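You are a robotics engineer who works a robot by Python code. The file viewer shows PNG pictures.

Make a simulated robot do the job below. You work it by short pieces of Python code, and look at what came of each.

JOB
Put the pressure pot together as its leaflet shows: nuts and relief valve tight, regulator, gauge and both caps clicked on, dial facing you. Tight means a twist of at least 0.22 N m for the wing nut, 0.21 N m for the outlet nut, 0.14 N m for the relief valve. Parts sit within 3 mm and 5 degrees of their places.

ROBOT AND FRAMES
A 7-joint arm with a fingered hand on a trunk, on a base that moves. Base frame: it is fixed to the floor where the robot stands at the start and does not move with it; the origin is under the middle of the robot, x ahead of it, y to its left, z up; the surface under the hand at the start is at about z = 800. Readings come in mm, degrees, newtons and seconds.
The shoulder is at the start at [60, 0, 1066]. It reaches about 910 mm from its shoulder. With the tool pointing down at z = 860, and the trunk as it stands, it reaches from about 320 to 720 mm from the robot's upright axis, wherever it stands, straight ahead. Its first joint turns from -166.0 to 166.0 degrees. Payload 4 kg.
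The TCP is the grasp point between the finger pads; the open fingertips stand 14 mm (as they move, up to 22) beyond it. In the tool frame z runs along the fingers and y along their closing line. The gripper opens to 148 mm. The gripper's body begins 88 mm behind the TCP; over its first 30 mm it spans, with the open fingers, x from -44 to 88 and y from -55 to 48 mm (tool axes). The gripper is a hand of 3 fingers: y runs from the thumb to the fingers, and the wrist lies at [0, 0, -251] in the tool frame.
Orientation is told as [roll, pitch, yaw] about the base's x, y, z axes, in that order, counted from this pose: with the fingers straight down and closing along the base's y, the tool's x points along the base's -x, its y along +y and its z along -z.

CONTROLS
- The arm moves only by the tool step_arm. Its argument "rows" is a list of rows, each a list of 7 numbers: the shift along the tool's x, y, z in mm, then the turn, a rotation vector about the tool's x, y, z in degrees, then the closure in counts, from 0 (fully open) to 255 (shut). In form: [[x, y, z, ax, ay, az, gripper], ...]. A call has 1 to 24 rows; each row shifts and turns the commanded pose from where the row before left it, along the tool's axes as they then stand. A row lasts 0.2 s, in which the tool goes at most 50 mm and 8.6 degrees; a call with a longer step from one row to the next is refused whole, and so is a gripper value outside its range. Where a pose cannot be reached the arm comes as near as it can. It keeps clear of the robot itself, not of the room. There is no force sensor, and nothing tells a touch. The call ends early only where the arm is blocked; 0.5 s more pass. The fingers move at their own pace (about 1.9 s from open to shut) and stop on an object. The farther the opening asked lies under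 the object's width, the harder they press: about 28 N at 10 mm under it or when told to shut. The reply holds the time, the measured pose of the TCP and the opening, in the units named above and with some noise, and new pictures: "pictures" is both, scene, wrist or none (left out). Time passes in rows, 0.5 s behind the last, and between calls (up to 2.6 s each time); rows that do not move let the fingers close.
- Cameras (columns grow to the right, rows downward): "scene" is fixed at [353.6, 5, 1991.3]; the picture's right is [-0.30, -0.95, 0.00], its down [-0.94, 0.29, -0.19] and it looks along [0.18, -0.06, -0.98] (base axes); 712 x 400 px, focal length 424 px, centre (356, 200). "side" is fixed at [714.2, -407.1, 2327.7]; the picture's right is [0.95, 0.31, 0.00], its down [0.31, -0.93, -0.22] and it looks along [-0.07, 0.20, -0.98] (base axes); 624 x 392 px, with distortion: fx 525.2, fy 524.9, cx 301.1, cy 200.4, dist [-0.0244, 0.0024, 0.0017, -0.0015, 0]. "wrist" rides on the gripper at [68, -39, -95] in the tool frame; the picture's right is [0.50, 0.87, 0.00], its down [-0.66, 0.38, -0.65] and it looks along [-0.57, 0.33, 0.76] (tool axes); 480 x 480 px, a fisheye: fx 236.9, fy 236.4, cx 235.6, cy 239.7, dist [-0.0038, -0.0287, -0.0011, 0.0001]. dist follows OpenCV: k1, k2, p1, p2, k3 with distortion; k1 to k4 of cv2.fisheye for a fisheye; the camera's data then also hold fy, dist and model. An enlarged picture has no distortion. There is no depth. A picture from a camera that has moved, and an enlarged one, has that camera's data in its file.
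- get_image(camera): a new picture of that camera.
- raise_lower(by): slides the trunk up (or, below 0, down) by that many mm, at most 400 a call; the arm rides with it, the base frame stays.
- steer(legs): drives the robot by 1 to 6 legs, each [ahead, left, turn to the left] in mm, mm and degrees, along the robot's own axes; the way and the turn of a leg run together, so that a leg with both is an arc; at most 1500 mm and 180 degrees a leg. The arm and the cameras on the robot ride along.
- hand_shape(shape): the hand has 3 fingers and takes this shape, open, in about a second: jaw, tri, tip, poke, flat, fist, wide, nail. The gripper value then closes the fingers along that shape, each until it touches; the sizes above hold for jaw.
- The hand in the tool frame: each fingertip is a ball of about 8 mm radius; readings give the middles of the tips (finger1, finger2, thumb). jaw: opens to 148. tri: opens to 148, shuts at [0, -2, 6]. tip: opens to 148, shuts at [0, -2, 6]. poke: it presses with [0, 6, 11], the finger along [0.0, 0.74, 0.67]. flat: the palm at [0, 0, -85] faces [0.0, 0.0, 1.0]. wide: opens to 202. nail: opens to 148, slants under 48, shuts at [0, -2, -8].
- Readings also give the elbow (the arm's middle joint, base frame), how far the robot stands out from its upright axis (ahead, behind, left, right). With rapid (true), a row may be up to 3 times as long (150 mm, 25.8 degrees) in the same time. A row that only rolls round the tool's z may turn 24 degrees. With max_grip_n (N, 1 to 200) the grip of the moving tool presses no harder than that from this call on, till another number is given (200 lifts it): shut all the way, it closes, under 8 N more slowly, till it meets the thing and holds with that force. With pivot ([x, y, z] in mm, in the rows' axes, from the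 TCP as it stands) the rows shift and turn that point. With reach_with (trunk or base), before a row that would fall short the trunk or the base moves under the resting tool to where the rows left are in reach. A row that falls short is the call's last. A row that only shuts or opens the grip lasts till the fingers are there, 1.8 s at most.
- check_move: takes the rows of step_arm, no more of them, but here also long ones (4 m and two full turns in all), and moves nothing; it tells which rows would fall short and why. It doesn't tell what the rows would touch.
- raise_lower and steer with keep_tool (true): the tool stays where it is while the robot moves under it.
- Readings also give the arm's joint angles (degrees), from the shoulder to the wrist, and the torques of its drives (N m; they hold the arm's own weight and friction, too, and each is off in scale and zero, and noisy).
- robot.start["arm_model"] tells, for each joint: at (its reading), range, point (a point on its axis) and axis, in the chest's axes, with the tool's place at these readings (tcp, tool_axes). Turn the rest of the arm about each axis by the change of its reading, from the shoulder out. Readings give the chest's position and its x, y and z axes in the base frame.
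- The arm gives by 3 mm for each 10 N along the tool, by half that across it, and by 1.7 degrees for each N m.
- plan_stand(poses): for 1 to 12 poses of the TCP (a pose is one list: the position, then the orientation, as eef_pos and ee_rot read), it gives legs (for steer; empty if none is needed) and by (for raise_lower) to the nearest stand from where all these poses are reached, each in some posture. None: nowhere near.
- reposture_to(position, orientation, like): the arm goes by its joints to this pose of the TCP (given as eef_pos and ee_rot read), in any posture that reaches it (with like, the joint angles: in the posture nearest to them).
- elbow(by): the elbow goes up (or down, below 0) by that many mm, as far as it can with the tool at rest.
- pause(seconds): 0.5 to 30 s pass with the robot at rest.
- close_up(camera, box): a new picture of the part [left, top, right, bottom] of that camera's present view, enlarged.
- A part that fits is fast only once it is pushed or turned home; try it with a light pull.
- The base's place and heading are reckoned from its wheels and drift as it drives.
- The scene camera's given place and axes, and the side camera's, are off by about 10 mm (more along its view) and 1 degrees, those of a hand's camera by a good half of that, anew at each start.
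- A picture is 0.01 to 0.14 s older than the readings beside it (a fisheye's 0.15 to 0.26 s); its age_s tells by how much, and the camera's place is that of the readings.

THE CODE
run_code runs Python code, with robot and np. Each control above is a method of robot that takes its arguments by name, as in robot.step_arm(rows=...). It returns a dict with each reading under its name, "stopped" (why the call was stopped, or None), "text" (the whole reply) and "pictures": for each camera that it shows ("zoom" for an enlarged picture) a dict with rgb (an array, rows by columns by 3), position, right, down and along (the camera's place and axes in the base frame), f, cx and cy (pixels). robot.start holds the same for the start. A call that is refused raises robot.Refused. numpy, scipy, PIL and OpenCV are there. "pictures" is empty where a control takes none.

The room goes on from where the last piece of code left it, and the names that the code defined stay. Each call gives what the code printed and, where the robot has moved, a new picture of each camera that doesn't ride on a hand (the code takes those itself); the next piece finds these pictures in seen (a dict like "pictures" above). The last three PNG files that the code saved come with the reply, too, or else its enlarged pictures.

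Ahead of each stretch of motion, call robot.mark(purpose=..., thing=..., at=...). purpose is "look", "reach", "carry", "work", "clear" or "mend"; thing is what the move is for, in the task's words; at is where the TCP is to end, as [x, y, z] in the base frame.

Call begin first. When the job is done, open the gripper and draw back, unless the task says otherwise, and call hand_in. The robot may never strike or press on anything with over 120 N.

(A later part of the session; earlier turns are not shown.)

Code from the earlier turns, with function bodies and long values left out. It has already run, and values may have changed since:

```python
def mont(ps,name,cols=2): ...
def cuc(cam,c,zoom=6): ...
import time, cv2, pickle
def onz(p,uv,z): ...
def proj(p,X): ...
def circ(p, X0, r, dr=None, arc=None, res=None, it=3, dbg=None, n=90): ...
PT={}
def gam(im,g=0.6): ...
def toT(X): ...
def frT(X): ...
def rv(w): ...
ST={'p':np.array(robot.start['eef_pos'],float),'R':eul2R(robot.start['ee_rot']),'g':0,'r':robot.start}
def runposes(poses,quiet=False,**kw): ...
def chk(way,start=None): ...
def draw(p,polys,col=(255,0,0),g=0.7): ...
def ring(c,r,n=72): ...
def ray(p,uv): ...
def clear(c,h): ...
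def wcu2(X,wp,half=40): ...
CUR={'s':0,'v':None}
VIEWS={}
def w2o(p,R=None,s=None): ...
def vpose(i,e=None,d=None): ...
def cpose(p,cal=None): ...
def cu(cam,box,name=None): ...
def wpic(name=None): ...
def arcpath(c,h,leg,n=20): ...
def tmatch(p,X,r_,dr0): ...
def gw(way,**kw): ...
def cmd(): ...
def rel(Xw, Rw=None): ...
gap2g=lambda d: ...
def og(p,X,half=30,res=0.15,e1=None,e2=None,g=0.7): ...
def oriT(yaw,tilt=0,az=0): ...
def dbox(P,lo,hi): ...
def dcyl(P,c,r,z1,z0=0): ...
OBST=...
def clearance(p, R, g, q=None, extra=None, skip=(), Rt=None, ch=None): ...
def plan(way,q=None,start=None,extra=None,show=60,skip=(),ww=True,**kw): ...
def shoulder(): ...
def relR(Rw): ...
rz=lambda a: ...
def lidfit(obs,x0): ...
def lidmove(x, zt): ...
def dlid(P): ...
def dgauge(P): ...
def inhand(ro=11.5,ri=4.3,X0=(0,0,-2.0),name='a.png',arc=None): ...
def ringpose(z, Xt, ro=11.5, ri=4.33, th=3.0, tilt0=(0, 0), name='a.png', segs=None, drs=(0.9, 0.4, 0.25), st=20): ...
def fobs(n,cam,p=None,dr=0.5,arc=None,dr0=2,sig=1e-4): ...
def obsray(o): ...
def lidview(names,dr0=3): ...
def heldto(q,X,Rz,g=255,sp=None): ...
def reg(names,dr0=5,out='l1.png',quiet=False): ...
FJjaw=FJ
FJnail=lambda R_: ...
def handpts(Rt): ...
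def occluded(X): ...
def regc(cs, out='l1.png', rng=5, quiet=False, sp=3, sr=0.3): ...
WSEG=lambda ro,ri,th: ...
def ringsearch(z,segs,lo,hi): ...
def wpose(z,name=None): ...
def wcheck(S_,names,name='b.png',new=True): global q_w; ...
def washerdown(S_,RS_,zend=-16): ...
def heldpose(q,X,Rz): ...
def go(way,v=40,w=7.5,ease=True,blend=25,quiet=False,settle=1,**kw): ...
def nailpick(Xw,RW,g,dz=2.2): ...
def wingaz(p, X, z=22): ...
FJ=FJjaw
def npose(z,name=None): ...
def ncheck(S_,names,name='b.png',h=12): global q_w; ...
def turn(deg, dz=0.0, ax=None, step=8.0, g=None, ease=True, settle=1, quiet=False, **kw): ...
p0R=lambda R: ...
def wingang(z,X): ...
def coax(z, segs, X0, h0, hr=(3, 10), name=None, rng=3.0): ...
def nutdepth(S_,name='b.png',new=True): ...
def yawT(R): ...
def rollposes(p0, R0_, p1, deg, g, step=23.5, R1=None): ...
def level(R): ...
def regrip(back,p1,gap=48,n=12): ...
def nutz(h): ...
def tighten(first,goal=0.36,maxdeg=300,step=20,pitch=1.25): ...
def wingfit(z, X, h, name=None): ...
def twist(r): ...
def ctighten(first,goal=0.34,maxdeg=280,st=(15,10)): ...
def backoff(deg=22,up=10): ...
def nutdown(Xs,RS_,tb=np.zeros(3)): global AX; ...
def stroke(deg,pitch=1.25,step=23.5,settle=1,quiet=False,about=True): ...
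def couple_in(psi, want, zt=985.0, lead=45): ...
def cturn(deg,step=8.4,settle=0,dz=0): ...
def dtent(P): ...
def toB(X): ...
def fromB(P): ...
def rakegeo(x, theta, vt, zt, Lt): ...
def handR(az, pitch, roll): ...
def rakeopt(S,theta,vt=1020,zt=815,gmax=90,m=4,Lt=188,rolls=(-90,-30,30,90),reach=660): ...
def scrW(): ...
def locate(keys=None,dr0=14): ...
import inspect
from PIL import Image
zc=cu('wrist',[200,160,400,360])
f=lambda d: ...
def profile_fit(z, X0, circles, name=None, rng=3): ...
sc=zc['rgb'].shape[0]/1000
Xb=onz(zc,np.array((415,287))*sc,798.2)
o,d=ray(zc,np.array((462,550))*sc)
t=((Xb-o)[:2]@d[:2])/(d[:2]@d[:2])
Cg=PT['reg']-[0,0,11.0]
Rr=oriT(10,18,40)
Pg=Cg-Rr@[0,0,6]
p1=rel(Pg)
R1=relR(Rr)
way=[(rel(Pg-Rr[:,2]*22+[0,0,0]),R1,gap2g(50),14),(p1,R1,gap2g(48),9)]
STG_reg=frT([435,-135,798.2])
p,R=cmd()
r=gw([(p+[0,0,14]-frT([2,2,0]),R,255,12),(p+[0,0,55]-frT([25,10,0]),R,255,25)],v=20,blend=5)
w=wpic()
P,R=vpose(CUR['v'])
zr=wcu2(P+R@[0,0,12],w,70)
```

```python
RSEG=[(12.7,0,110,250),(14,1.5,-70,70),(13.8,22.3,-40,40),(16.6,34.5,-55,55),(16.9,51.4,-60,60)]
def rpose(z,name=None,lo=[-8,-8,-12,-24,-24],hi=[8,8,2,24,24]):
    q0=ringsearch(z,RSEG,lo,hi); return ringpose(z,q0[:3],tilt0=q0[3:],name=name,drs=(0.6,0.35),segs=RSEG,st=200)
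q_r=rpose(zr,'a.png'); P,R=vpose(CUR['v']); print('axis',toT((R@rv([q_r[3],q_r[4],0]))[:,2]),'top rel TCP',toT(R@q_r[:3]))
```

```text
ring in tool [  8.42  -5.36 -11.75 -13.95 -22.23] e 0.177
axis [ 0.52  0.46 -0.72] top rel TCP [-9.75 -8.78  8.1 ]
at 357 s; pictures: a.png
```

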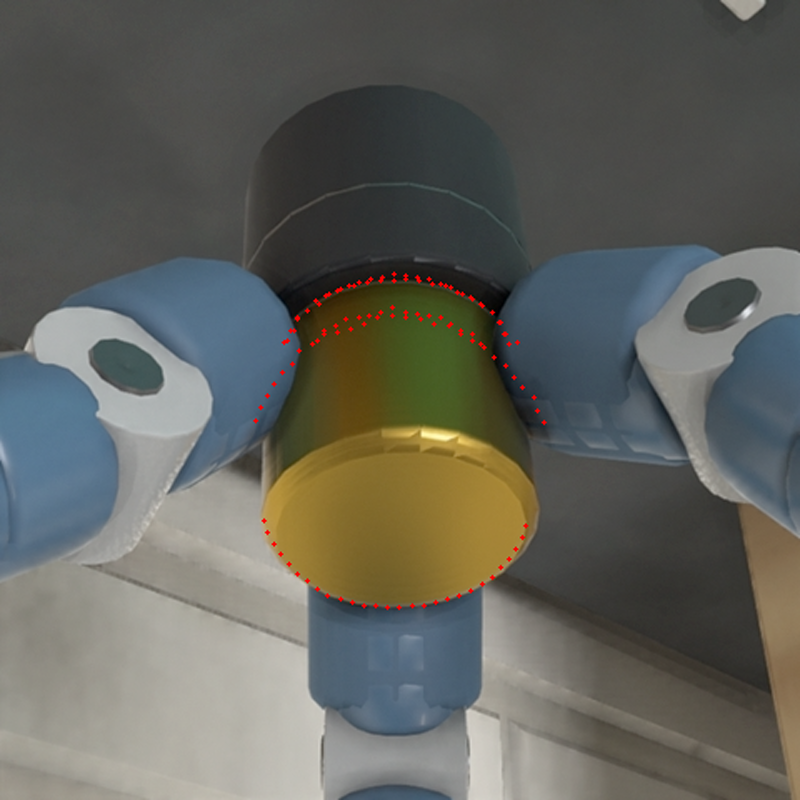

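```python
ex=Rr.T@np.array([0,0,-1.]); t0=np.degrees([-ex[1],ex[0]]); x0=Rr.T@(PT['reg']-Pg); print(t0,x0)
q_r=rpose(zr,'a.png',list(x0-3.5)+list(t0-8),list(x0+3.5)+list(t0+8)); P,R=vpose(CUR['v']); print('axis',toT((R@rv([q_r[3],q_r[4],0]))[:,2]),'top rel TCP',toT(R@q_r[:3]))
```

```text
[ 8.85 15.33] [-2.94  1.7  -4.46]
ring in tool [-1.19  0.95 -5.86  8.25 10.39] e 0.071
axis [ 0.08  0.03 -1.  ] top rel TCP [-0.41 -0.09  6.04]
at 357 s; pictures: a.png
```

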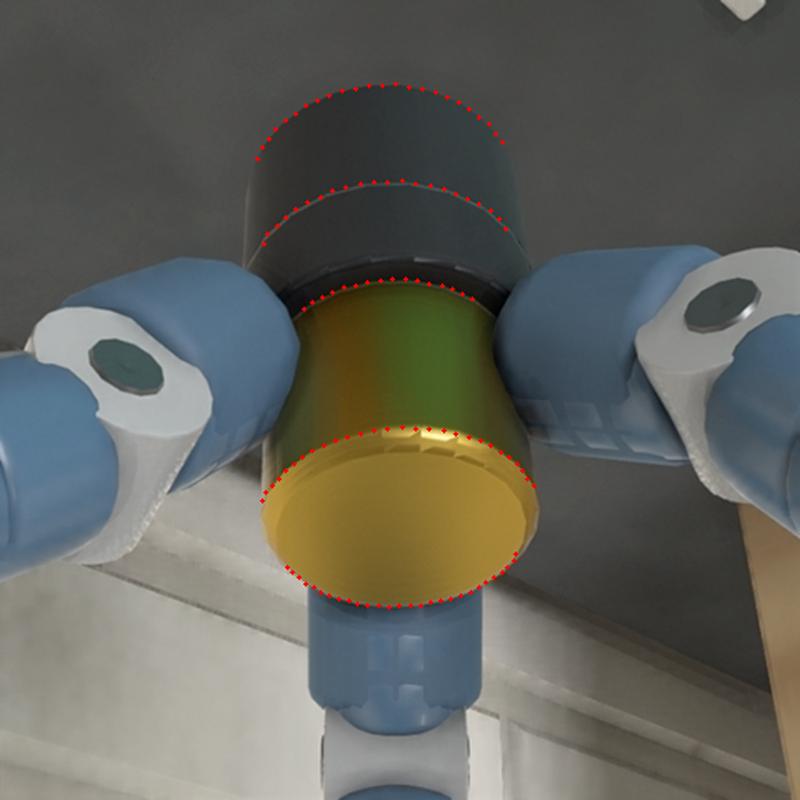

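```python
def heldpose1(q,X,Rz,k=1.0):
    R=Rz@rv([k*q[3],k*q[4],0]).T; return np.array(X)-R@q[:3],R
def heldcyl(q,segs):
    Rq=rv([q[3],q[4],0]); return np.array([list(q[:3]+Rq[:,2]*d)+[r_] for d,r_ in segs])
del OBST['reg']
Pst,Rst=heldpose1(q_r,STG_reg+[0,0,51.6],oriT(25))
way=[(frT([850,-190,955]),R,255),(frT([640,-160,975]),Rst,255),(frT([500,-140,965]),Rst,255),(Pst+[0,0,50],Rst,255,30),(Pst+[0,0,14],Rst,255,18)]
ps,Q=plan(way,v=42,extra=heldcyl(q_r,[(14,14),(36,17)]),show=70); print(gw(way,check=True))
```

```text
rows 17 q end [-79.  47.  10. 101. -33.  23.  -0.] qmin [-79.  36.  10.  54. -33.  23. -43.] qmax [-29.  66.  28. 102. -28.  48.  -0.] {'table': (12.5, 'held', 16), 'tray': (64.0, 'held', 1), 'tube': (30.4, 'cam', 7), 'holder': (61.6, 'held', 16)}
every row is in reach
fingertips at the last pose, as now bent (base frame): [[350.0, -243.0, 850.0], [382.0, -240.0, 856.0], [373.0, -270.0, 849.0]]
at 357 s; pictures: scene, side
```

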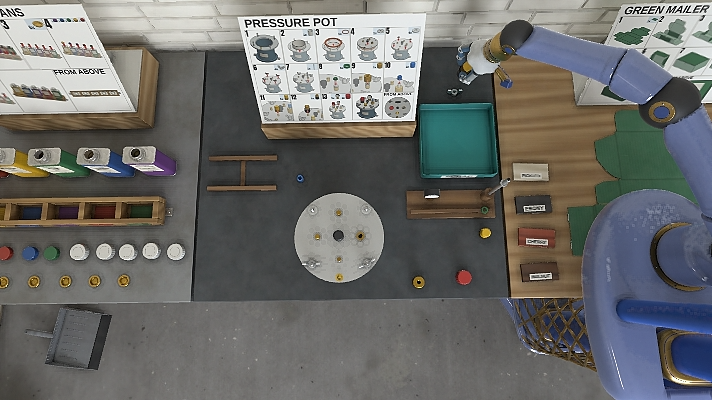

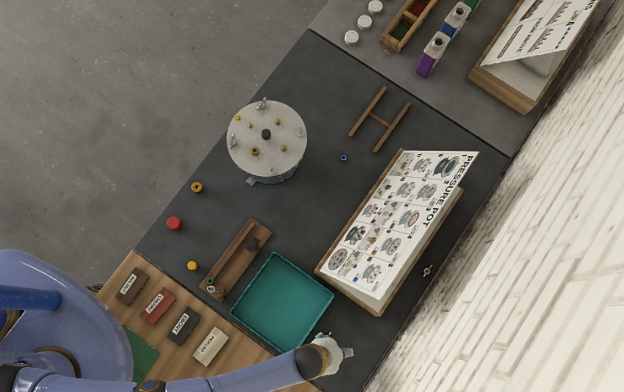

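```python
way=[(frT([850,-188,960]),R,255),(frT([660,-150,990]),Rst,255),(frT([510,-135,975]),Rst,255),(Pst+[0,0,50],Rst,255,30),(Pst+[0,0,14],Rst,255,18)]
r=gw(way,v=42); print(r['fingertips'])
w=wpic(); P,R=vpose(CUR['v']); zr=wcu2(P+R@[0,0,12],w,70); q_r=rpose(zr,'a.png',list(q_r[:3]-3)+list(q_r[3:]-[10,12]),list(q_r[:3]+3)+list(q_r[3:]+4)); print('axis',toT((R@rv([q_r[3],q_r[4],0]))[:,2]),'top',toT(P+R@q_r[:3]))
Image.fromarray(draw(w,[ring(PT['on'],16),ring(frT([345,-174,833]),17.7),ring(frT([464,-240,835]),11),ring(PT['gr'],9)],g=0.8)).resize((960,960)).save('c.png')
```

```text
t 361.3 pos [368.1, -251.6, 856.5] rot [8.3, -10.3, 8.1] err [-1.9  -1.   -1.24] [-0.05  0.05  0.03] gap 23.6 q [-70.4, 48.6, 21.2, 101.7, -48.9, 27.2, 11.7] tau [0.75, -14.57, 2.8, -5.08, -0.07, -0.12, -0.05] chest [117.6, -721.1, 1150.2]  
[[18.5, 9.6, 6.2], [-15.1, 7.9, 6.7], [0.9, -20.6, 5.4]]
ring in tool [-1.1   0.83 -5.37  8.37  9.55] e 0.066
axis [ 0.01  0.   -1.  ] top [ 433.48 -136.52  862.05]
at 361 s; pictures: scene, side, a.png, c.png
```

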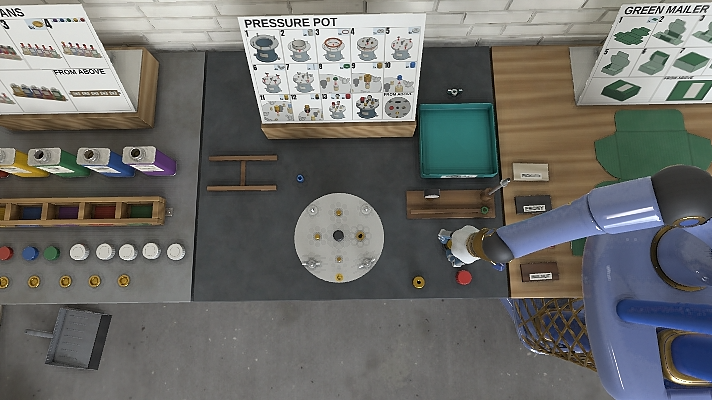

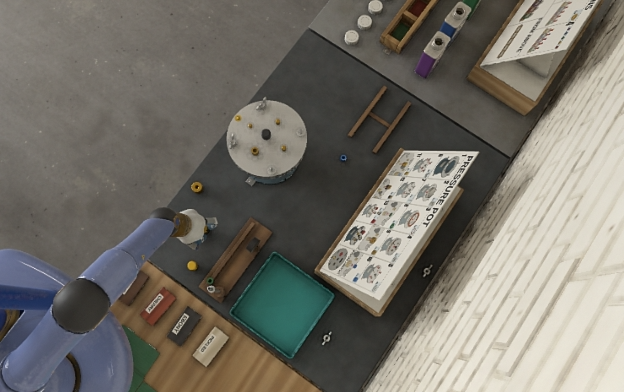

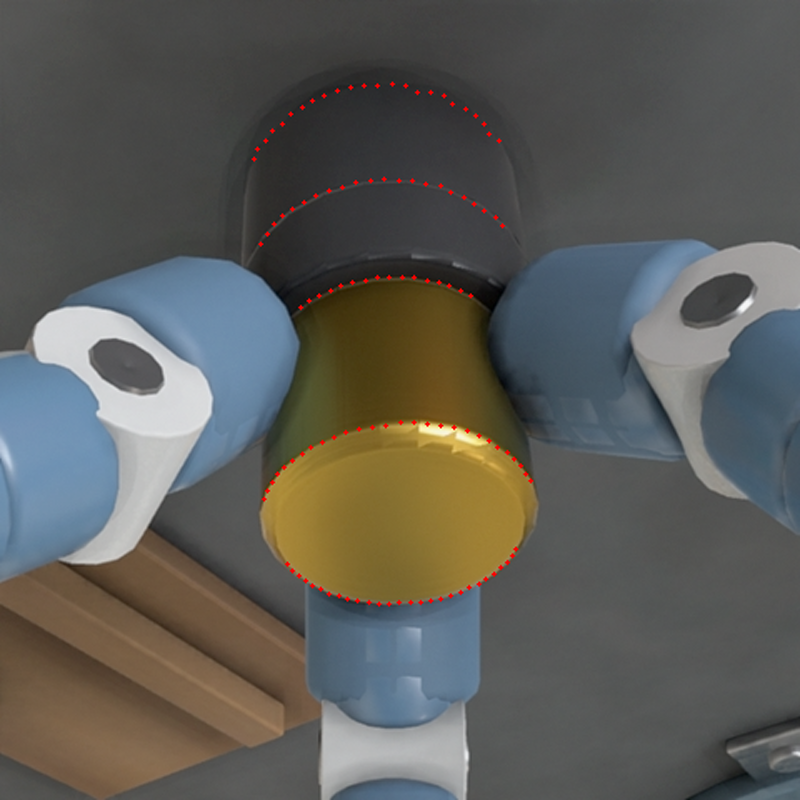

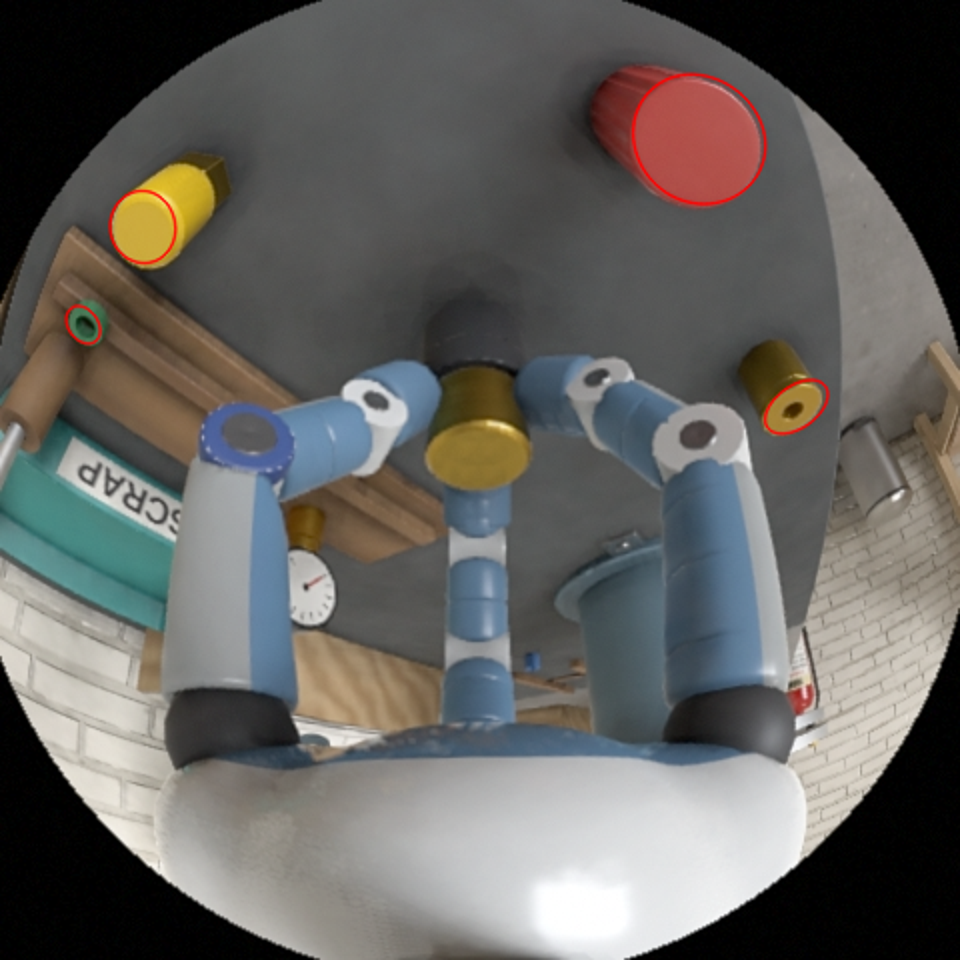

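```python
ZV={}
ZV['rv']=cu('wrist',[45,62,125,142]); ZV['rc']=cu('wrist',[290,18,390,118]); ZV['on']=cu('wrist',[352,154,432,234]); ZV['ga']=cu('wrist',[115,243,195,323]); ZV['gr']=cu('wrist',[0,140,100,240])
mont([cv2.resize(gam(ZV[k]['rgb'],0.8),(640,640),interpolation=cv2.INTER_CUBIC) for k in ZV],'a.png',3)
```

```text
at 361 s; pictures: a.png
```

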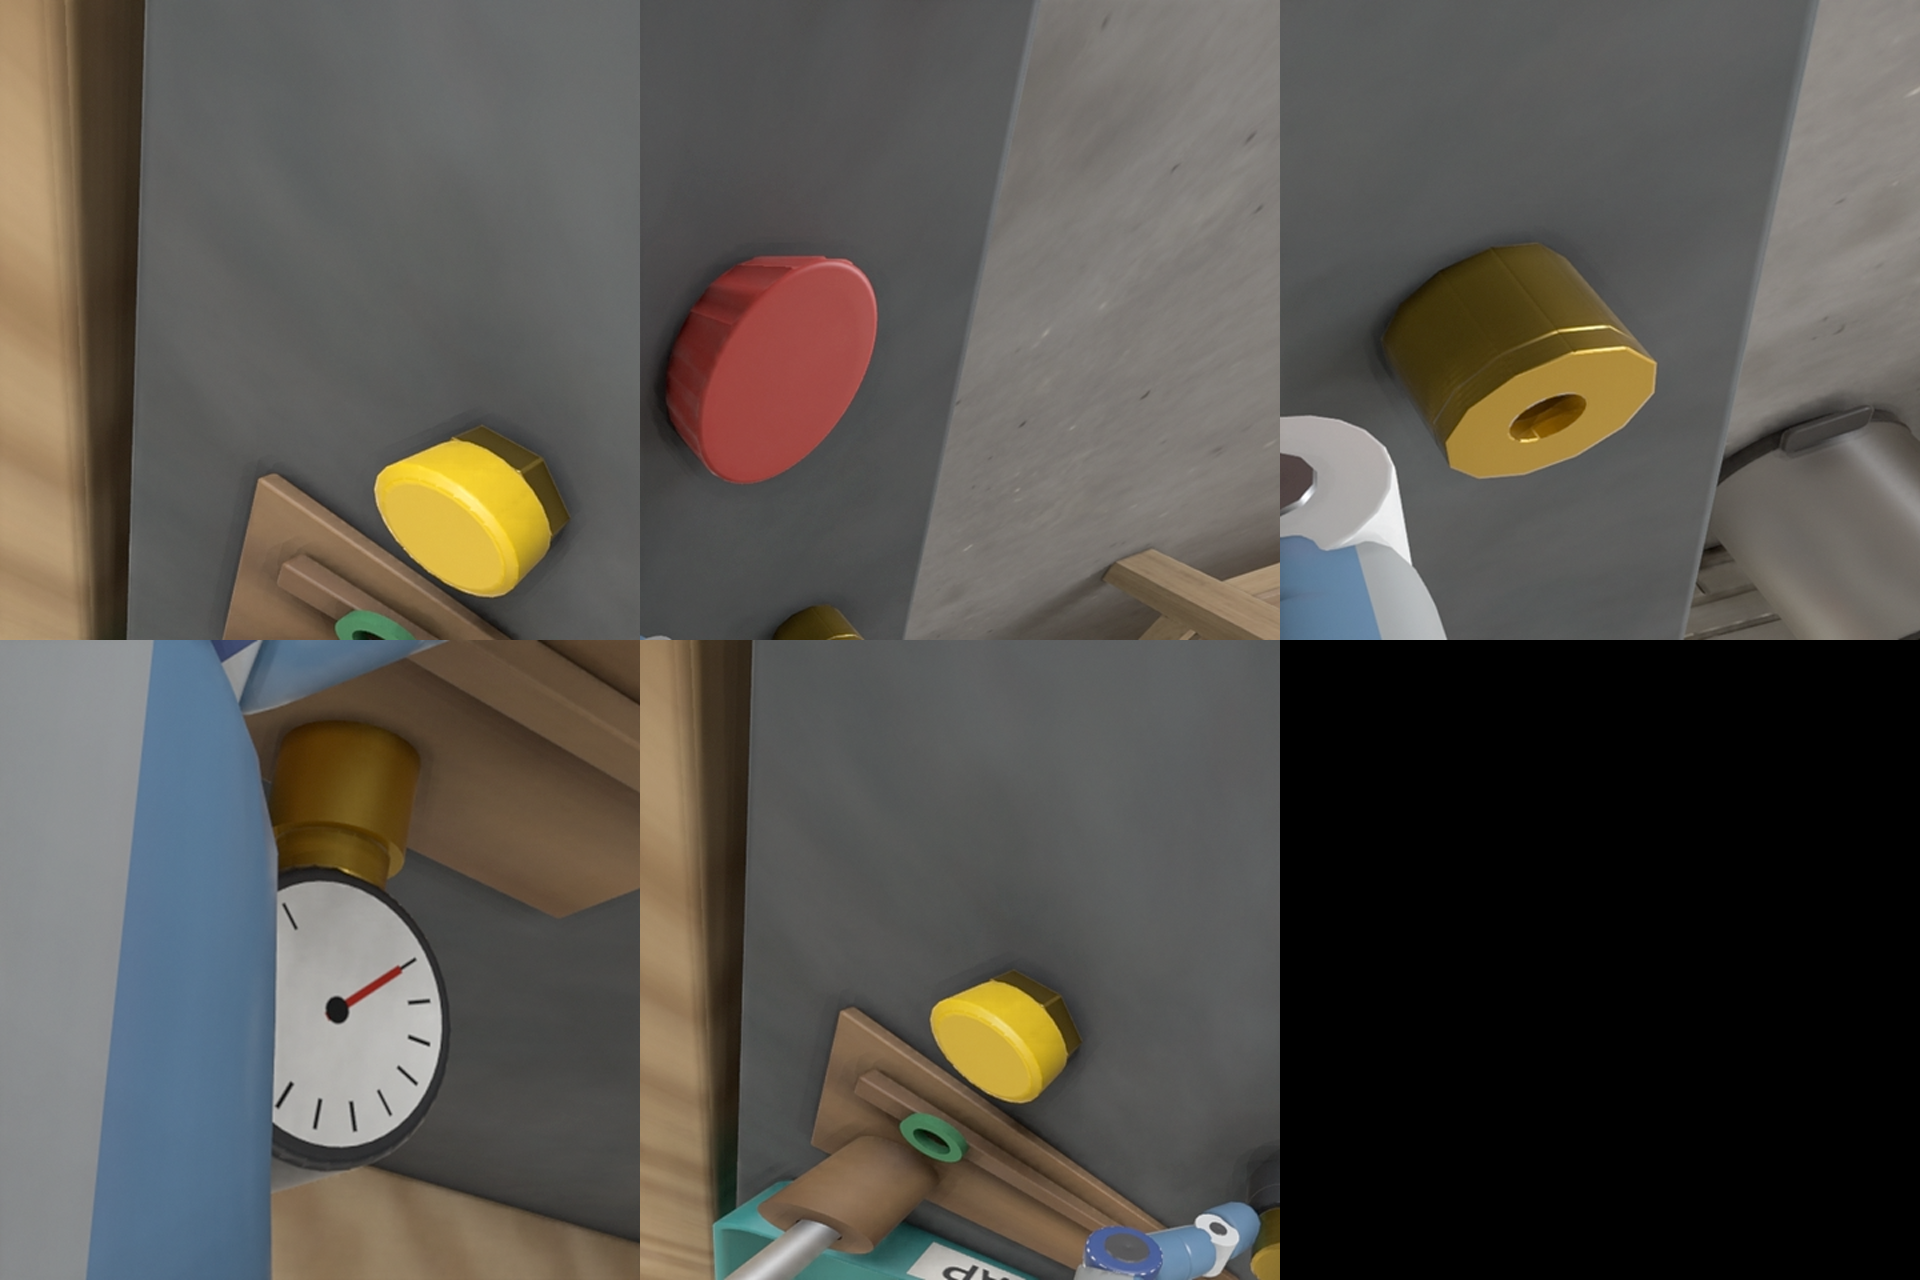

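```python
P,R=vpose(CUR['v']); top=P+R@q_r[:3]; dz=top[2]-(798.2+51.5)+0.6; print(dz)
p0=ST['p'].copy(); r=go([(p0-[0,0,dz-3],None,255,7),(p0-[0,0,dz],None,255,3)],v=6,blend=1,settle=1)
robot.mark(purpose='clear',thing='regulator',at=[float(x) for x in ST['p']+[0,0,60]])
r=runposes([(ST['p'].copy(),ST['R'].copy(),gap2g(44))]); print(r['fingertips'])
PT['reg']=np.array([top[0],top[1],849.8]); OBST['reg']=lambda P:dcyl(P,toT(PT['reg'])[:2],16.5,PT['reg'][2])
R3=oriT(30,9.5,43); C3=PT['n3']+[0,0,2.9]; P3=C3-R3@[0,0,6]; print(toT(P3),np.linalg.norm(P3-251*R3[:,2]-shoulder()))
p,R=cmd()
way=[(p-R[:,2]*30,R,gap2g(44),25),(frT([520,-130,960]),oriT(27,8,45),gap2g(40)),(frT([660,-150,985]),R3,gap2g(36)),(frT([830,-185,930]),R3,gap2g(36)),(P3-R3[:,2]*38,R3,gap2g(36),30)]
ps,Q=plan(way,v=42,show=60); print(gw(way,check=True))
```

```text
12.94789563037475
t 362.5 pos [368.8, -250.5, 844.8] rot [8.3, -10.3, 8.1] err [-1.2  0.1  0. ] [-0.05  0.05  0.03] gap 24.1 q [-71.4, 50.1, 19.9, 101.2, -49.9, 25.9, 12.8] tau [0.04, -14.92, 2.31, -4.81, -0.12, -0.19, -0.01] chest [117.6, -721.0, 1150.1]  
t 363.7 pos [368.4, -250.2, 844.1] rot [8.3, -10.3, 8.1] err [-1.6  0.4 -0.7] [-0.05  0.05  0.03] gap 44.1 q [-71.4, 50.1, 19.8, 101.4, -50.0, 25.7, 12.9] tau [0.3, -14.38, 2.31, -4.75, -0.11, -0.09, -0.01] chest [117.6, -721.0, 1150.1]  
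[[26.1, 15.0, 7.0], [-25.5, 15.0, 5.6], [0.2, -30.1, 6.0]]
[ 891.   -183.31  818.99] 657.7913099213675
rows 16 q end [-35.  77.  24.  38. -27.  59. -68.] qmin [-71.  43.  20.  38. -48.  26. -68.] qmax [-34.  77.  31. 103. -27.  59.  12.] {'table': (40.6, 'thtip', 0), 'tray': (17.3, 'f1link', 15), 'tube': (45.4, 'cam', 6), 'reg': (4.6, 'f1tip', 0)}
every row is in reach
fingertips at the last pose, as now bent (base frame): [[760.0, -418.0, 847.0], [810.0, -406.0, 855.0], [796.0, -456.0, 849.0]]
at 364 s; pictures: scene, side
```

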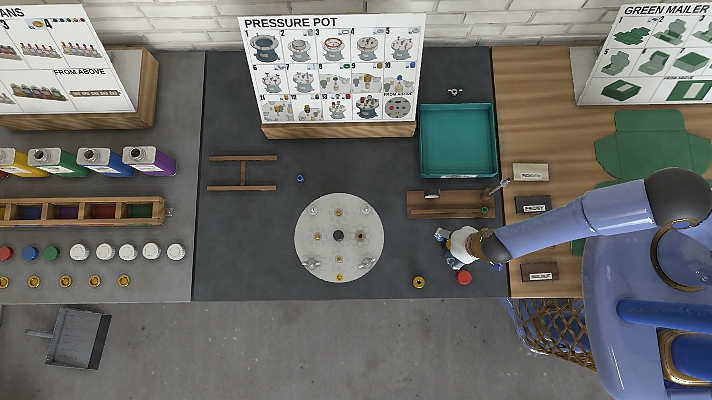

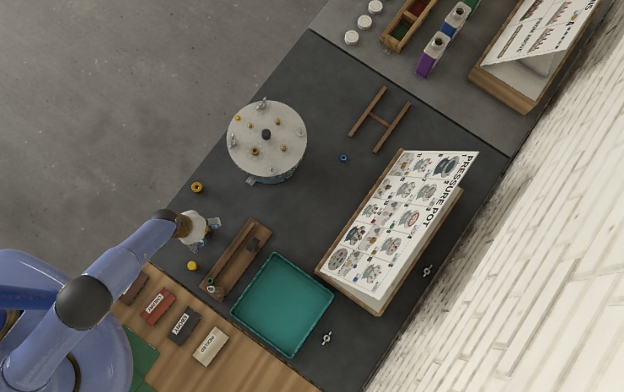

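```python
print(FJ is FJjaw, FJ(25), FJ(17))
for yaw in (30,-30,20,40):
    for tl,az in ((9.5,43),(10.5,65),(12,80)):
        R_=oriT(yaw,tl,az); P_=C3-R_@[0,0,6]
        print(yaw,tl,az,round(np.linalg.norm(P_-251*R_[:,2]-shoulder()),1),[ {k:v for k,v in clearance(P_,R_,gap2g(g_)).items() if v[0]<25} for g_ in (34,18)])
mont([og(cuc('side',proj(dict(seen['side']),frT([850,-183,820]))[0],6),frT([850,-183,836]),60,0.15),og(cuc('scene',proj(dict(seen['scene']),frT([850,-183,820]))[0],6),frT([850,-183,836]),60,0.15)],'a.png')
```

```text
True [(39, -88), (np.float64(56.375), np.float64(-42.59375)), (np.float64(35.28125), np.float64(-13.59375)), (25, 6)] [(39, -88), (np.float64(53.375), np.float64(-41.84375)), (np.float64(29.03125), np.float64(-12.84375)), (17, 6)]
30 9.5 43 657.8 [{'table': (3.8, 'f1tip'), 'tray': (-2.4, 'f1link')}, {'table': (4.8, 'f1tip'), 'tray': (1.1, 'f1link')}]
30 10.5 65 657.1 [{'table': (4.2, 'thtip'), 'tray': (-0.1, 'f1link')}, {'table': (5.0, 'thtip'), 'tray': (3.1, 'f1link')}]
30 12 80 658.6 [{'table': (2.8, 'thtip'), 'tray': (2.0, 'f1link')}, {'table': (4.1, 'thtip'), 'tray': (5.0, 'f1link')}]
-30 9.5 43 657.8 [{'table': (2.9, 'thtip'), 'tray': (16.6, 'thlink')}, {'table': (4.1, 'thtip'), 'tray': (17.9, 'thlink')}]
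-30 10.5 65 657.1 [{'table': (2.3, 'thtip'), 'tray': (17.6, 'thlink')}, {'table': (3.7, 'thtip'), 'tray': (18.8, 'thlink')}]
-30 12 80 658.6 [{'table': (1.9, 'thtip'), 'tray': (18.6, 'thlink')}, {'table': (3.5, 'thtip'), 'tray': (19.8, 'thlink')}]
20 9.5 43 657.8 [{'table': (4.3, 'f1tip'), 'tray': (-1.2, 'f1link')}, {'table': (5.1, 'f1tip'), 'tray': (2.1, 'f1link')}]
20 10.5 65 657.1 [{'table': (3.6, 'thtip'), 'tray': (1.4, 'f1link')}, {'table': (4.6, 'thtip'), 'tray': (4.3, 'f1link')}]
20 12 80 658.6 [{'table': (2.3, 'thtip'), 'tray': (3.8, 'f1link')}, {'table': (3.7, 'thtip'), 'tray': (6.4, 'f1link')}]
40 9.5 43 657.8 [{'table': (3.3, 'f1tip'), 'tray': (-2.5, 'f1link')}, {'table': (4.5, 'f1tip'), 'tray': (1.4, 'f1link')}]
40 10.5 65 657.1 [{'table': (4.2, 'f1tip'), 'tray': (-0.5, 'f1link')}, {'table': (5.0, 'f1tip'), 'tray': (3.1, 'f1link')}]
40 12 80 658.6 [{'table': (3.5, 'thtip'), 'tray': (1.3, 'f1link')}, {'table': (4.5, 'thtip'), 'tray': (4.8, 'f1link')}]
at 364 s; pictures: a.png
```

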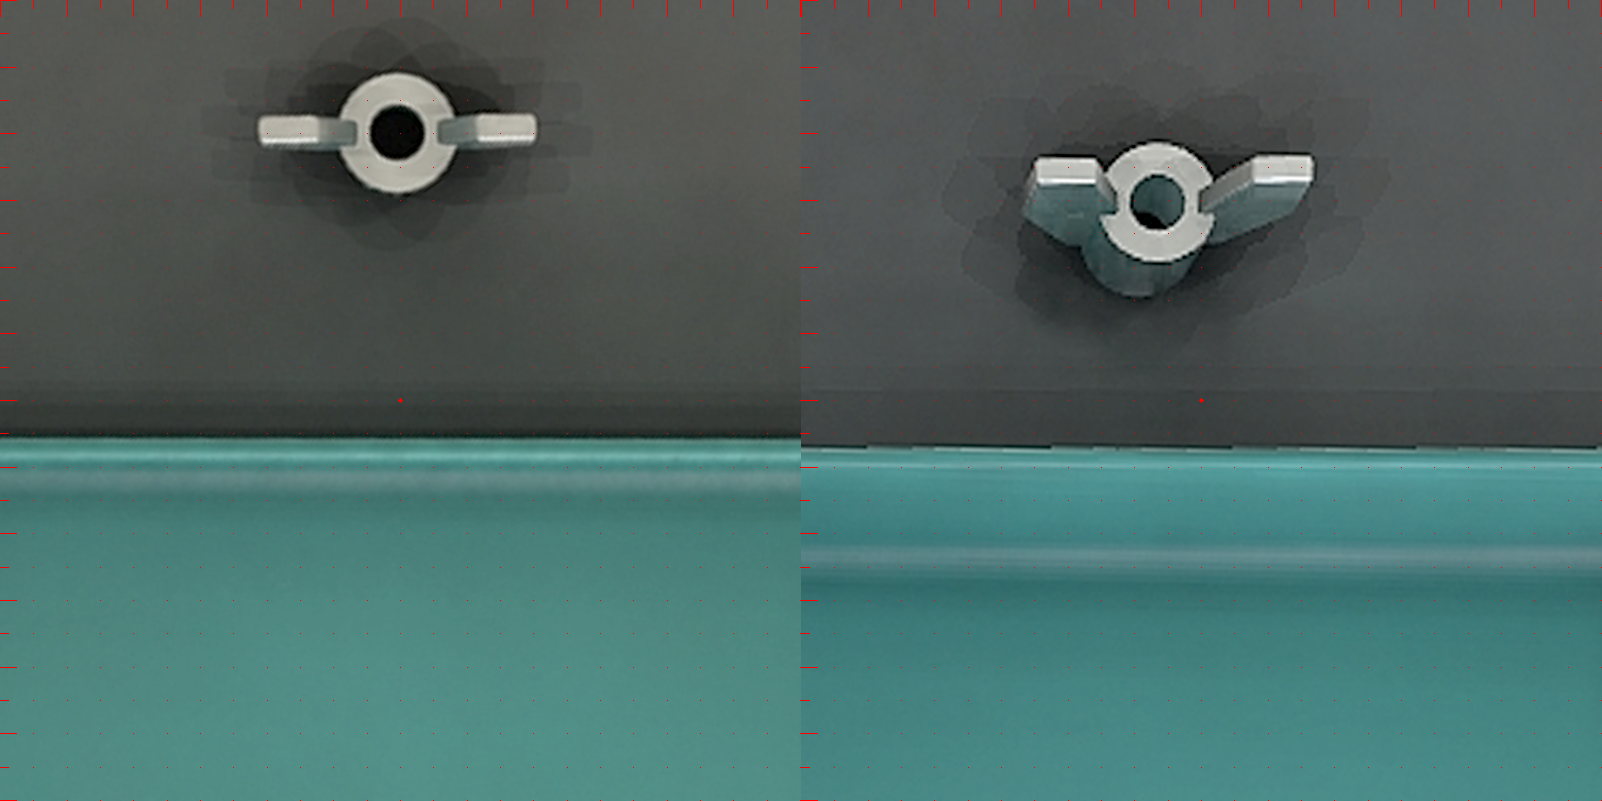

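```python
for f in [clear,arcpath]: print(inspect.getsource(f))
r=ST['r']; print({k:v for k,v in r.items() if k not in('pictures','text')})
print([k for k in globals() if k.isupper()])
a=dict(robot.get_image(camera='scene')['pictures']['scene']); z=cu('scene',[480,200,712,400]); Image.fromarray(gam(z['rgb'],0.7)).resize((1392,1200)).save('a.png')
```

```text
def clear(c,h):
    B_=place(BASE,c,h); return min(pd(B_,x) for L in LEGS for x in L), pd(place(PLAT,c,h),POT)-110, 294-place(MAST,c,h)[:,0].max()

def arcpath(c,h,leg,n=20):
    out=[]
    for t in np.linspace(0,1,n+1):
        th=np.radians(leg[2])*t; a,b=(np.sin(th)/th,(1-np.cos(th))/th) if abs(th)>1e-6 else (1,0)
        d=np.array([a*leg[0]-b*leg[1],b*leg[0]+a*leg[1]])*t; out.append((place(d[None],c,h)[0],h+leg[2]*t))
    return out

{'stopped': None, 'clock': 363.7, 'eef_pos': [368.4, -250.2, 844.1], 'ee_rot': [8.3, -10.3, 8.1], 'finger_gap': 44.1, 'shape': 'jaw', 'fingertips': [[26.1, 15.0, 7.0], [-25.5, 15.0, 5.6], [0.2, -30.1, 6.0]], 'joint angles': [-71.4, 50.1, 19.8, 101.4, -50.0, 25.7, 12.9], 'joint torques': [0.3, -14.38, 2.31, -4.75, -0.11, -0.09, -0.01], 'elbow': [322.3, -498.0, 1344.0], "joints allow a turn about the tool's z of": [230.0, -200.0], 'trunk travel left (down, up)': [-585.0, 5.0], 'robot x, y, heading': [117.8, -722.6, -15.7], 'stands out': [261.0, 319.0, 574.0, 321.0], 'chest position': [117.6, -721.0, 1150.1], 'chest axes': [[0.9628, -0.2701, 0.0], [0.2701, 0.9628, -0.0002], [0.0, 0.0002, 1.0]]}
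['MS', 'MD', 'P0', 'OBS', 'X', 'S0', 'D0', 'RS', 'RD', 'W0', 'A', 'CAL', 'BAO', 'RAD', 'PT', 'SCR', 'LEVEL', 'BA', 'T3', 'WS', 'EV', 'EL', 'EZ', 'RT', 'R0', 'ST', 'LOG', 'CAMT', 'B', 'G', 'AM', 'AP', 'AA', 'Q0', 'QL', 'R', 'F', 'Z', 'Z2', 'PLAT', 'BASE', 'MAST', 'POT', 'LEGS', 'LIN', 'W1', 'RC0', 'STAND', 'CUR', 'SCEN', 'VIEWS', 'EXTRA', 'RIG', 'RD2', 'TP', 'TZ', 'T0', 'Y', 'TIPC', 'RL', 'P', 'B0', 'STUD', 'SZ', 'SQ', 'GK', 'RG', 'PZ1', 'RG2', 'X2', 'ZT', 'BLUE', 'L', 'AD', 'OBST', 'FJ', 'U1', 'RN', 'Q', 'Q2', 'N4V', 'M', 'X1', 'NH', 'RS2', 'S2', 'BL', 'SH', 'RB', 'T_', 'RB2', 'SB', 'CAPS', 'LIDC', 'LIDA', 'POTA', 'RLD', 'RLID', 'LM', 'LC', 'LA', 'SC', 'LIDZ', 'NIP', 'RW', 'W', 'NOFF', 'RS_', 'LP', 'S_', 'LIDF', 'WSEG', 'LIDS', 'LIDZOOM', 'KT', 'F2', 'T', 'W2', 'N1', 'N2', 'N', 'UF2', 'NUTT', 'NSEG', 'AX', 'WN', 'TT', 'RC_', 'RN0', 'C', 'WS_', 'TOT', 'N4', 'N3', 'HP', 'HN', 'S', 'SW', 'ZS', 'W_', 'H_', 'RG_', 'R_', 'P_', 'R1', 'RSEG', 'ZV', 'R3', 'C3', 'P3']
at 364 s; pictures: a.png
```

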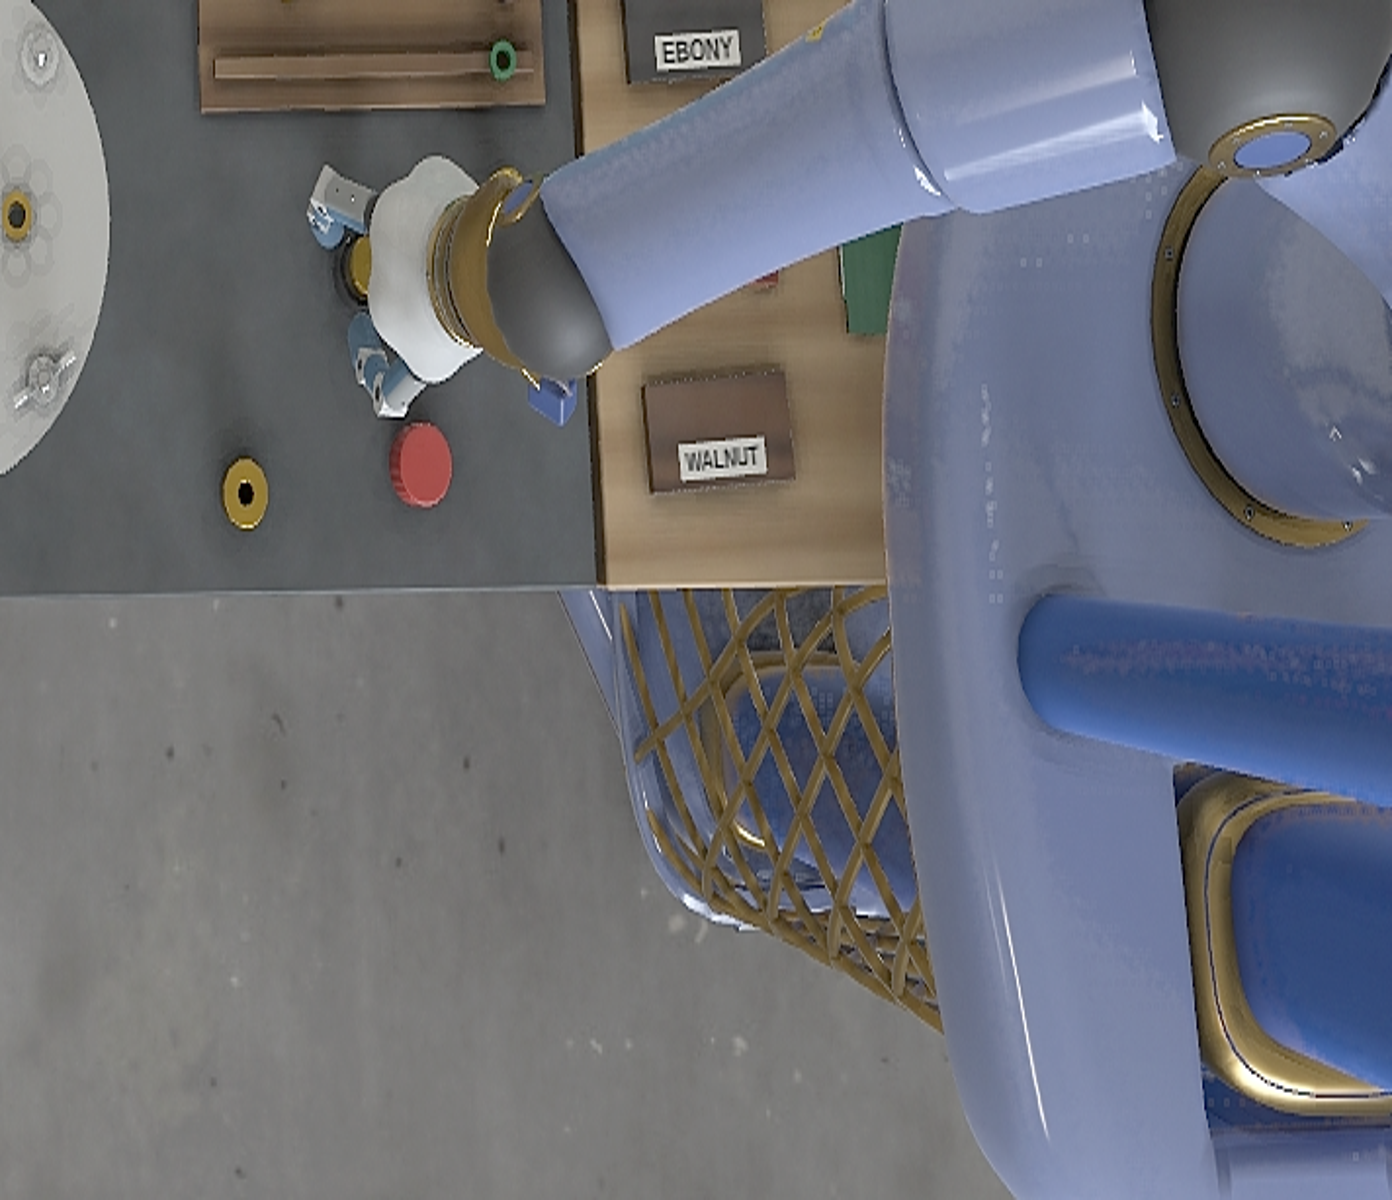

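```python
OBST['tray']=lambda P:dbox(P,[628,-278,700],[845,-64,833])
def n3pose(dl,h,gap,off,X=None,tl=9.2):
    X=PT['n3'] if X is None else X; R_=oriT(30+dl,tl,43); Rt=8+gap/2; lone=R_@np.array([Rt*np.cos(np.radians(30)),Rt*np.sin(np.radians(30)),0]); a=np.radians(dl)
    C=X+[0,0,h-12-lone[2]]+off*frT([np.cos(a),np.sin(a),0]); return C-R_@[0,0,6],R_,gap2g(gap)
for t in [(0,50,34,2),(0,28,32,2),(8,23,30,2),(16,19,29,1.8),(28,15.5,28,1.6),(40,12.6,27,1.5),(40,12.6,18,0)]:
    P_,R_,g=n3pose(*t); print(t,toT(P_).round(1),round(np.linalg.norm(P_-251*R_[:,2]-shoulder()),1),{k:v for k,v in clearance(P_,R_,g).items() if v[0]<25},(toT(P_+np.array([[(8+t[2]/2)*np.cos(a),(8+t[2]/2)*np.sin(a),6] for a in np.radians([30,150,270])])@R_.T)-toT(PT['n3'])+[0,0,12]).round(1).tolist())
Pa,Ra,g=n3pose(0,46,34,2); p,R=cmd()
way=[(p-R[:,2]*30,R,gap2g(44),25),(frT([520,-130,960]),oriT(27,8,45),gap2g(40)),(frT([660,-150,985]),Ra,gap2g(36)),(frT([845,-183,930]),Ra,gap2g(36)),(Pa+[0,0,25],Ra,g,30),(Pa,Ra,g,18)]
ps,Q=plan(way,v=42,show=60)
```

```text
(0, 50, 34, 2) [ 893.  -183.3  857. ] 656.8 {'tray': (20.1, 'f1link')} [[-22.8, 0.2, 50.0], [14.3, 21.4, 56.7], [14.6, -21.6, 52.0]]
(0, 28, 32, 2) [ 893.  -183.3  834.9] 658.7 {'table': (19.9, 'f1tip'), 'tray': (8.0, 'f1link')} [[-21.8, 0.2, 28.0], [13.8, 20.6, 34.5], [14.1, -20.7, 29.9]]
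(8, 23, 30, 2) [ 893.  -183.   830.1] 659.4 {'table': (14.9, 'f1tip'), 'tray': (5.2, 'f1link')} [[-20.6, -2.8, 23.0], [10.4, 21.4, 29.3], [16.2, -17.8, 25.7]]
(16, 19, 29, 1.8) [ 892.8 -182.8  826.3] 659.8 {'table': (10.9, 'f1tip'), 'tray': (2.6, 'f1link')} [[-19.7, -5.5, 19.0], [7.0, 22.2, 25.2], [17.9, -15.1, 22.4]]
(28, 15.5, 28, 1.6) [ 892.4 -182.5  823. ] 660.1 {'table': (7.4, 'f1tip'), 'tray': (3.0, 'f1link')} [[-17.8, -9.4, 15.5], [2.0, 22.6, 21.4], [20.0, -11.0, 19.8]]
(40, 12.6, 27, 1.5) [ 892.2 -182.3  820.1] 660.4 {'table': (4.5, 'f1tip'), 'tray': (4.2, 'f1link')} [[-15.1, -12.7, 12.6], [-2.7, 22.0, 17.9], [21.3, -6.5, 17.6]]
(40, 12.6, 18, 0) [ 891.  -183.3  819.4] 659.0 {'table': (4.5, 'f1tip'), 'tray': (4.5, 'f1link')} [[-12.9, -10.8, 12.6], [-3.0, 16.7, 16.8], [15.9, -5.9, 16.5]]
rows 17 q end [-37.  81.  24.  29. -26.  63. -71.] qmin [-71.  43.  20.  29. -48.  26. -71.] qmax [-34.  81.  31. 103. -26.  63.  12.] {'table': (37.9, 'f1tip', 16), 'tray': (17.5, 'f1link', 16), 'tube': (45.7, 'cam', 6), 'reg': (4.6, 'f1tip', 0)}
at 364 s; pictures: none, as the robot has not moved
```

```python
robot.mark(purpose='reach',thing='wing nut',at=[float(x) for x in w2o(n3pose(40,12.6,27,1.5)[0])])
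way=[(p+[0,0,32],R,gap2g(44),25),(frT([520,-130,960]),oriT(27,8,45),gap2g(40)),(frT([660,-150,985]),Ra,gap2g(36)),(frT([845,-183,930]),Ra,gap2g(36)),(Pa+[0,0,25],Ra,g,30),(Pa,Ra,g,18)]
r=gw(way,v=42,max_grip_n=200); print(r['fingertips'])
w=wpic(); zn=wcu2(PT['n3'],w,50); dbg=[]; Xn=tmatch(zn,PT['n3'],4.33,6); cn,rn,e=circ(zn,Xn,4.33,dr=0.8,dbg=dbg); print(toT(cn-PT['n3']),rn,e)
mont([cv2.resize(draw(w,[frT([[845,l,833] for l in range(-278,-60,10)])]),(900,900)),cv2.resize(draw(zn,[ring(cn,4.3),ring(cn,9),ring(cn-[0,0,12],9)]),(900,900))],'a.png')
```

```text
t 367.5 pos [794.8, -425.0, 852.0] rot [1.8, -8.9, 13.7] err [-1.7  -0.46 -1.02] [-0.29 -0.01  0.  ] gap 33.1 q [-34.9, 82.1, 32.0, 29.6, -34.9, 63.9, -68.1] tau [0.74, -19.01, 2.0, -6.34, -0.16, -0.24, -0.01] chest [117.8, -721.1, 1150.2]  
[[21.5, 13.4, 6.1], [-21.2, 13.4, 6.4], [0.0, -25.0, 5.7]]
[-0.89 -1.46  0.  ] 4.248005324471202 0.0032588538687213947
at 368 s; pictures: scene, side, a.png
```

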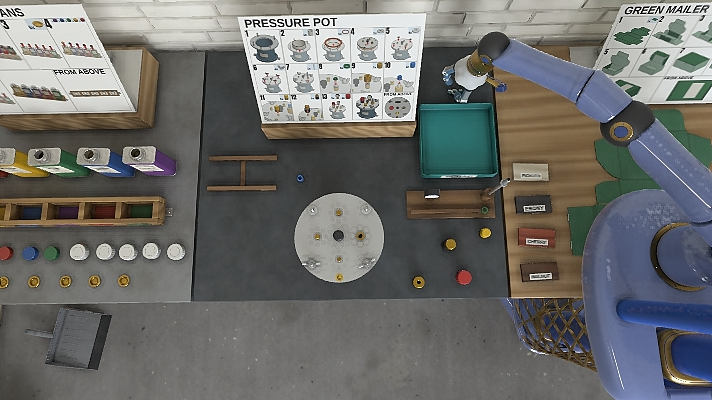

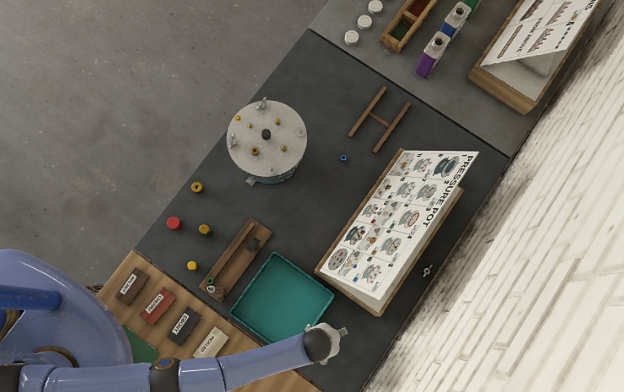

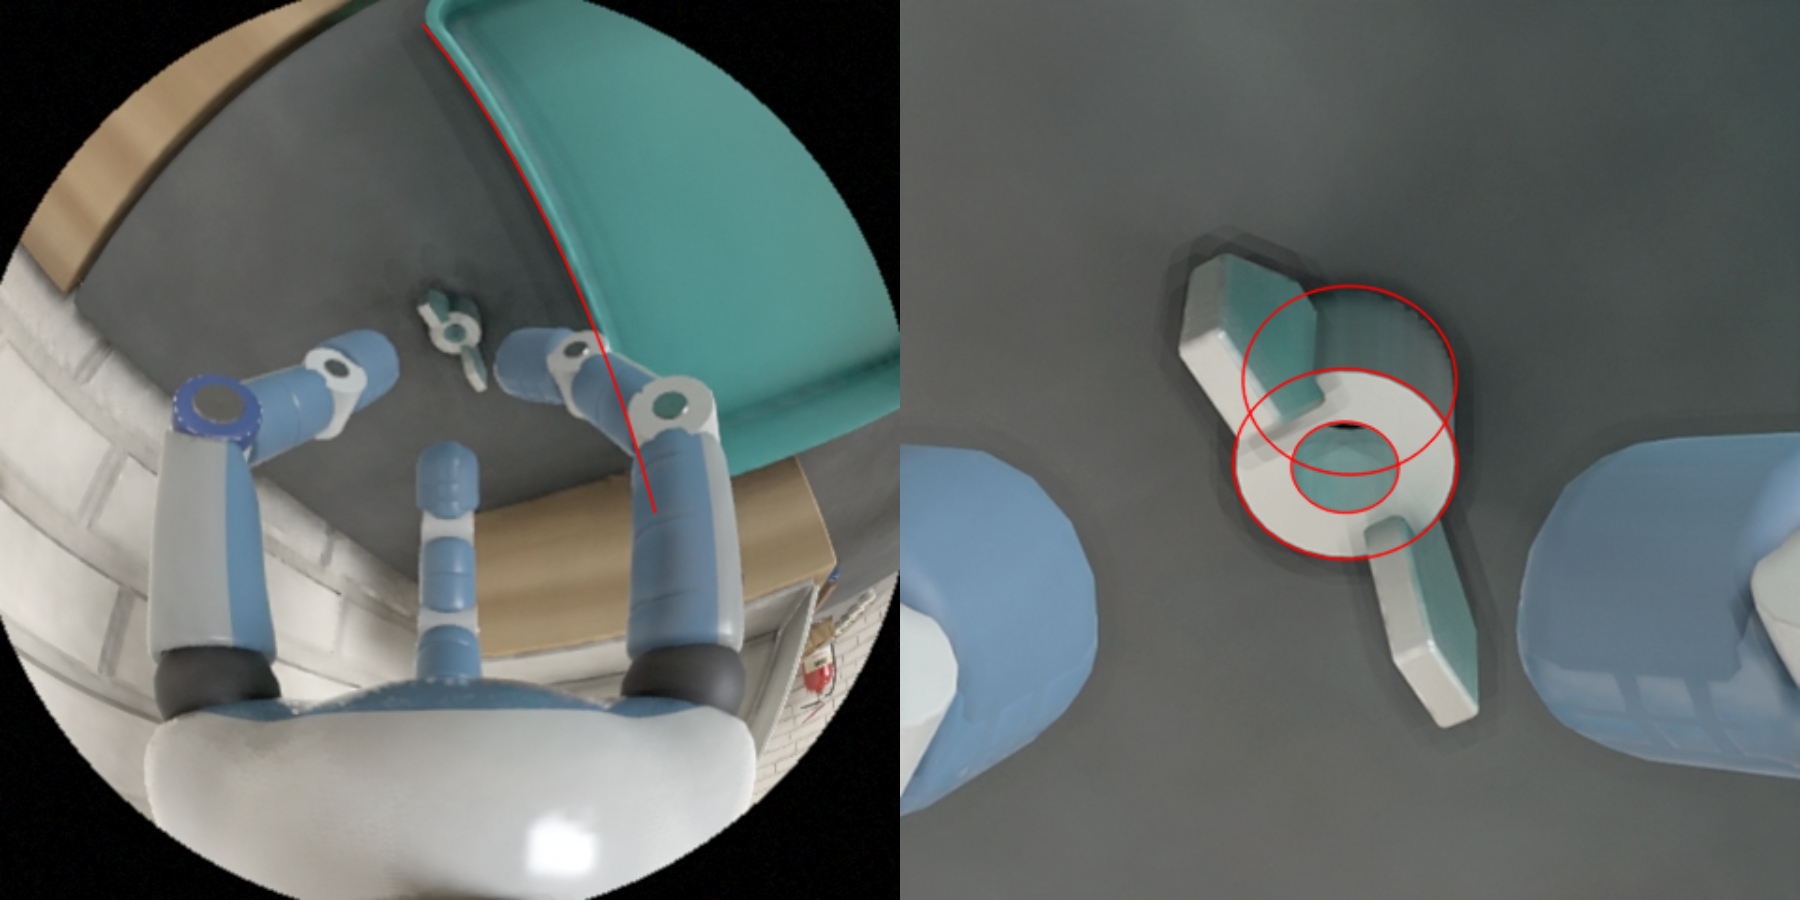

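```python
X,C=profile_fit(zn,cn,[(4.3,810.2,0,355,0.02,5),(9,810.2,-100,5,0.02,5),(9,810.2,70,170,0.02,5),(9,798.2,-75,-5,0.02,5)],'a.png'); print(toT(X-PT['n3']),C)
V=VIEWS[CUR['v']]; print(V['P']-V['cmd'][0])
```

```text
[0.19 0.28 0.  ] [(np.float64(4.34), np.float64(807.22)), (np.float64(8.99), np.float64(807.29)), (np.float64(9.0), np.float64(807.15)), (np.float64(8.99), np.float64(795.62))]
[-1.7  -0.46 -1.02]
at 368 s; pictures: a.png
```

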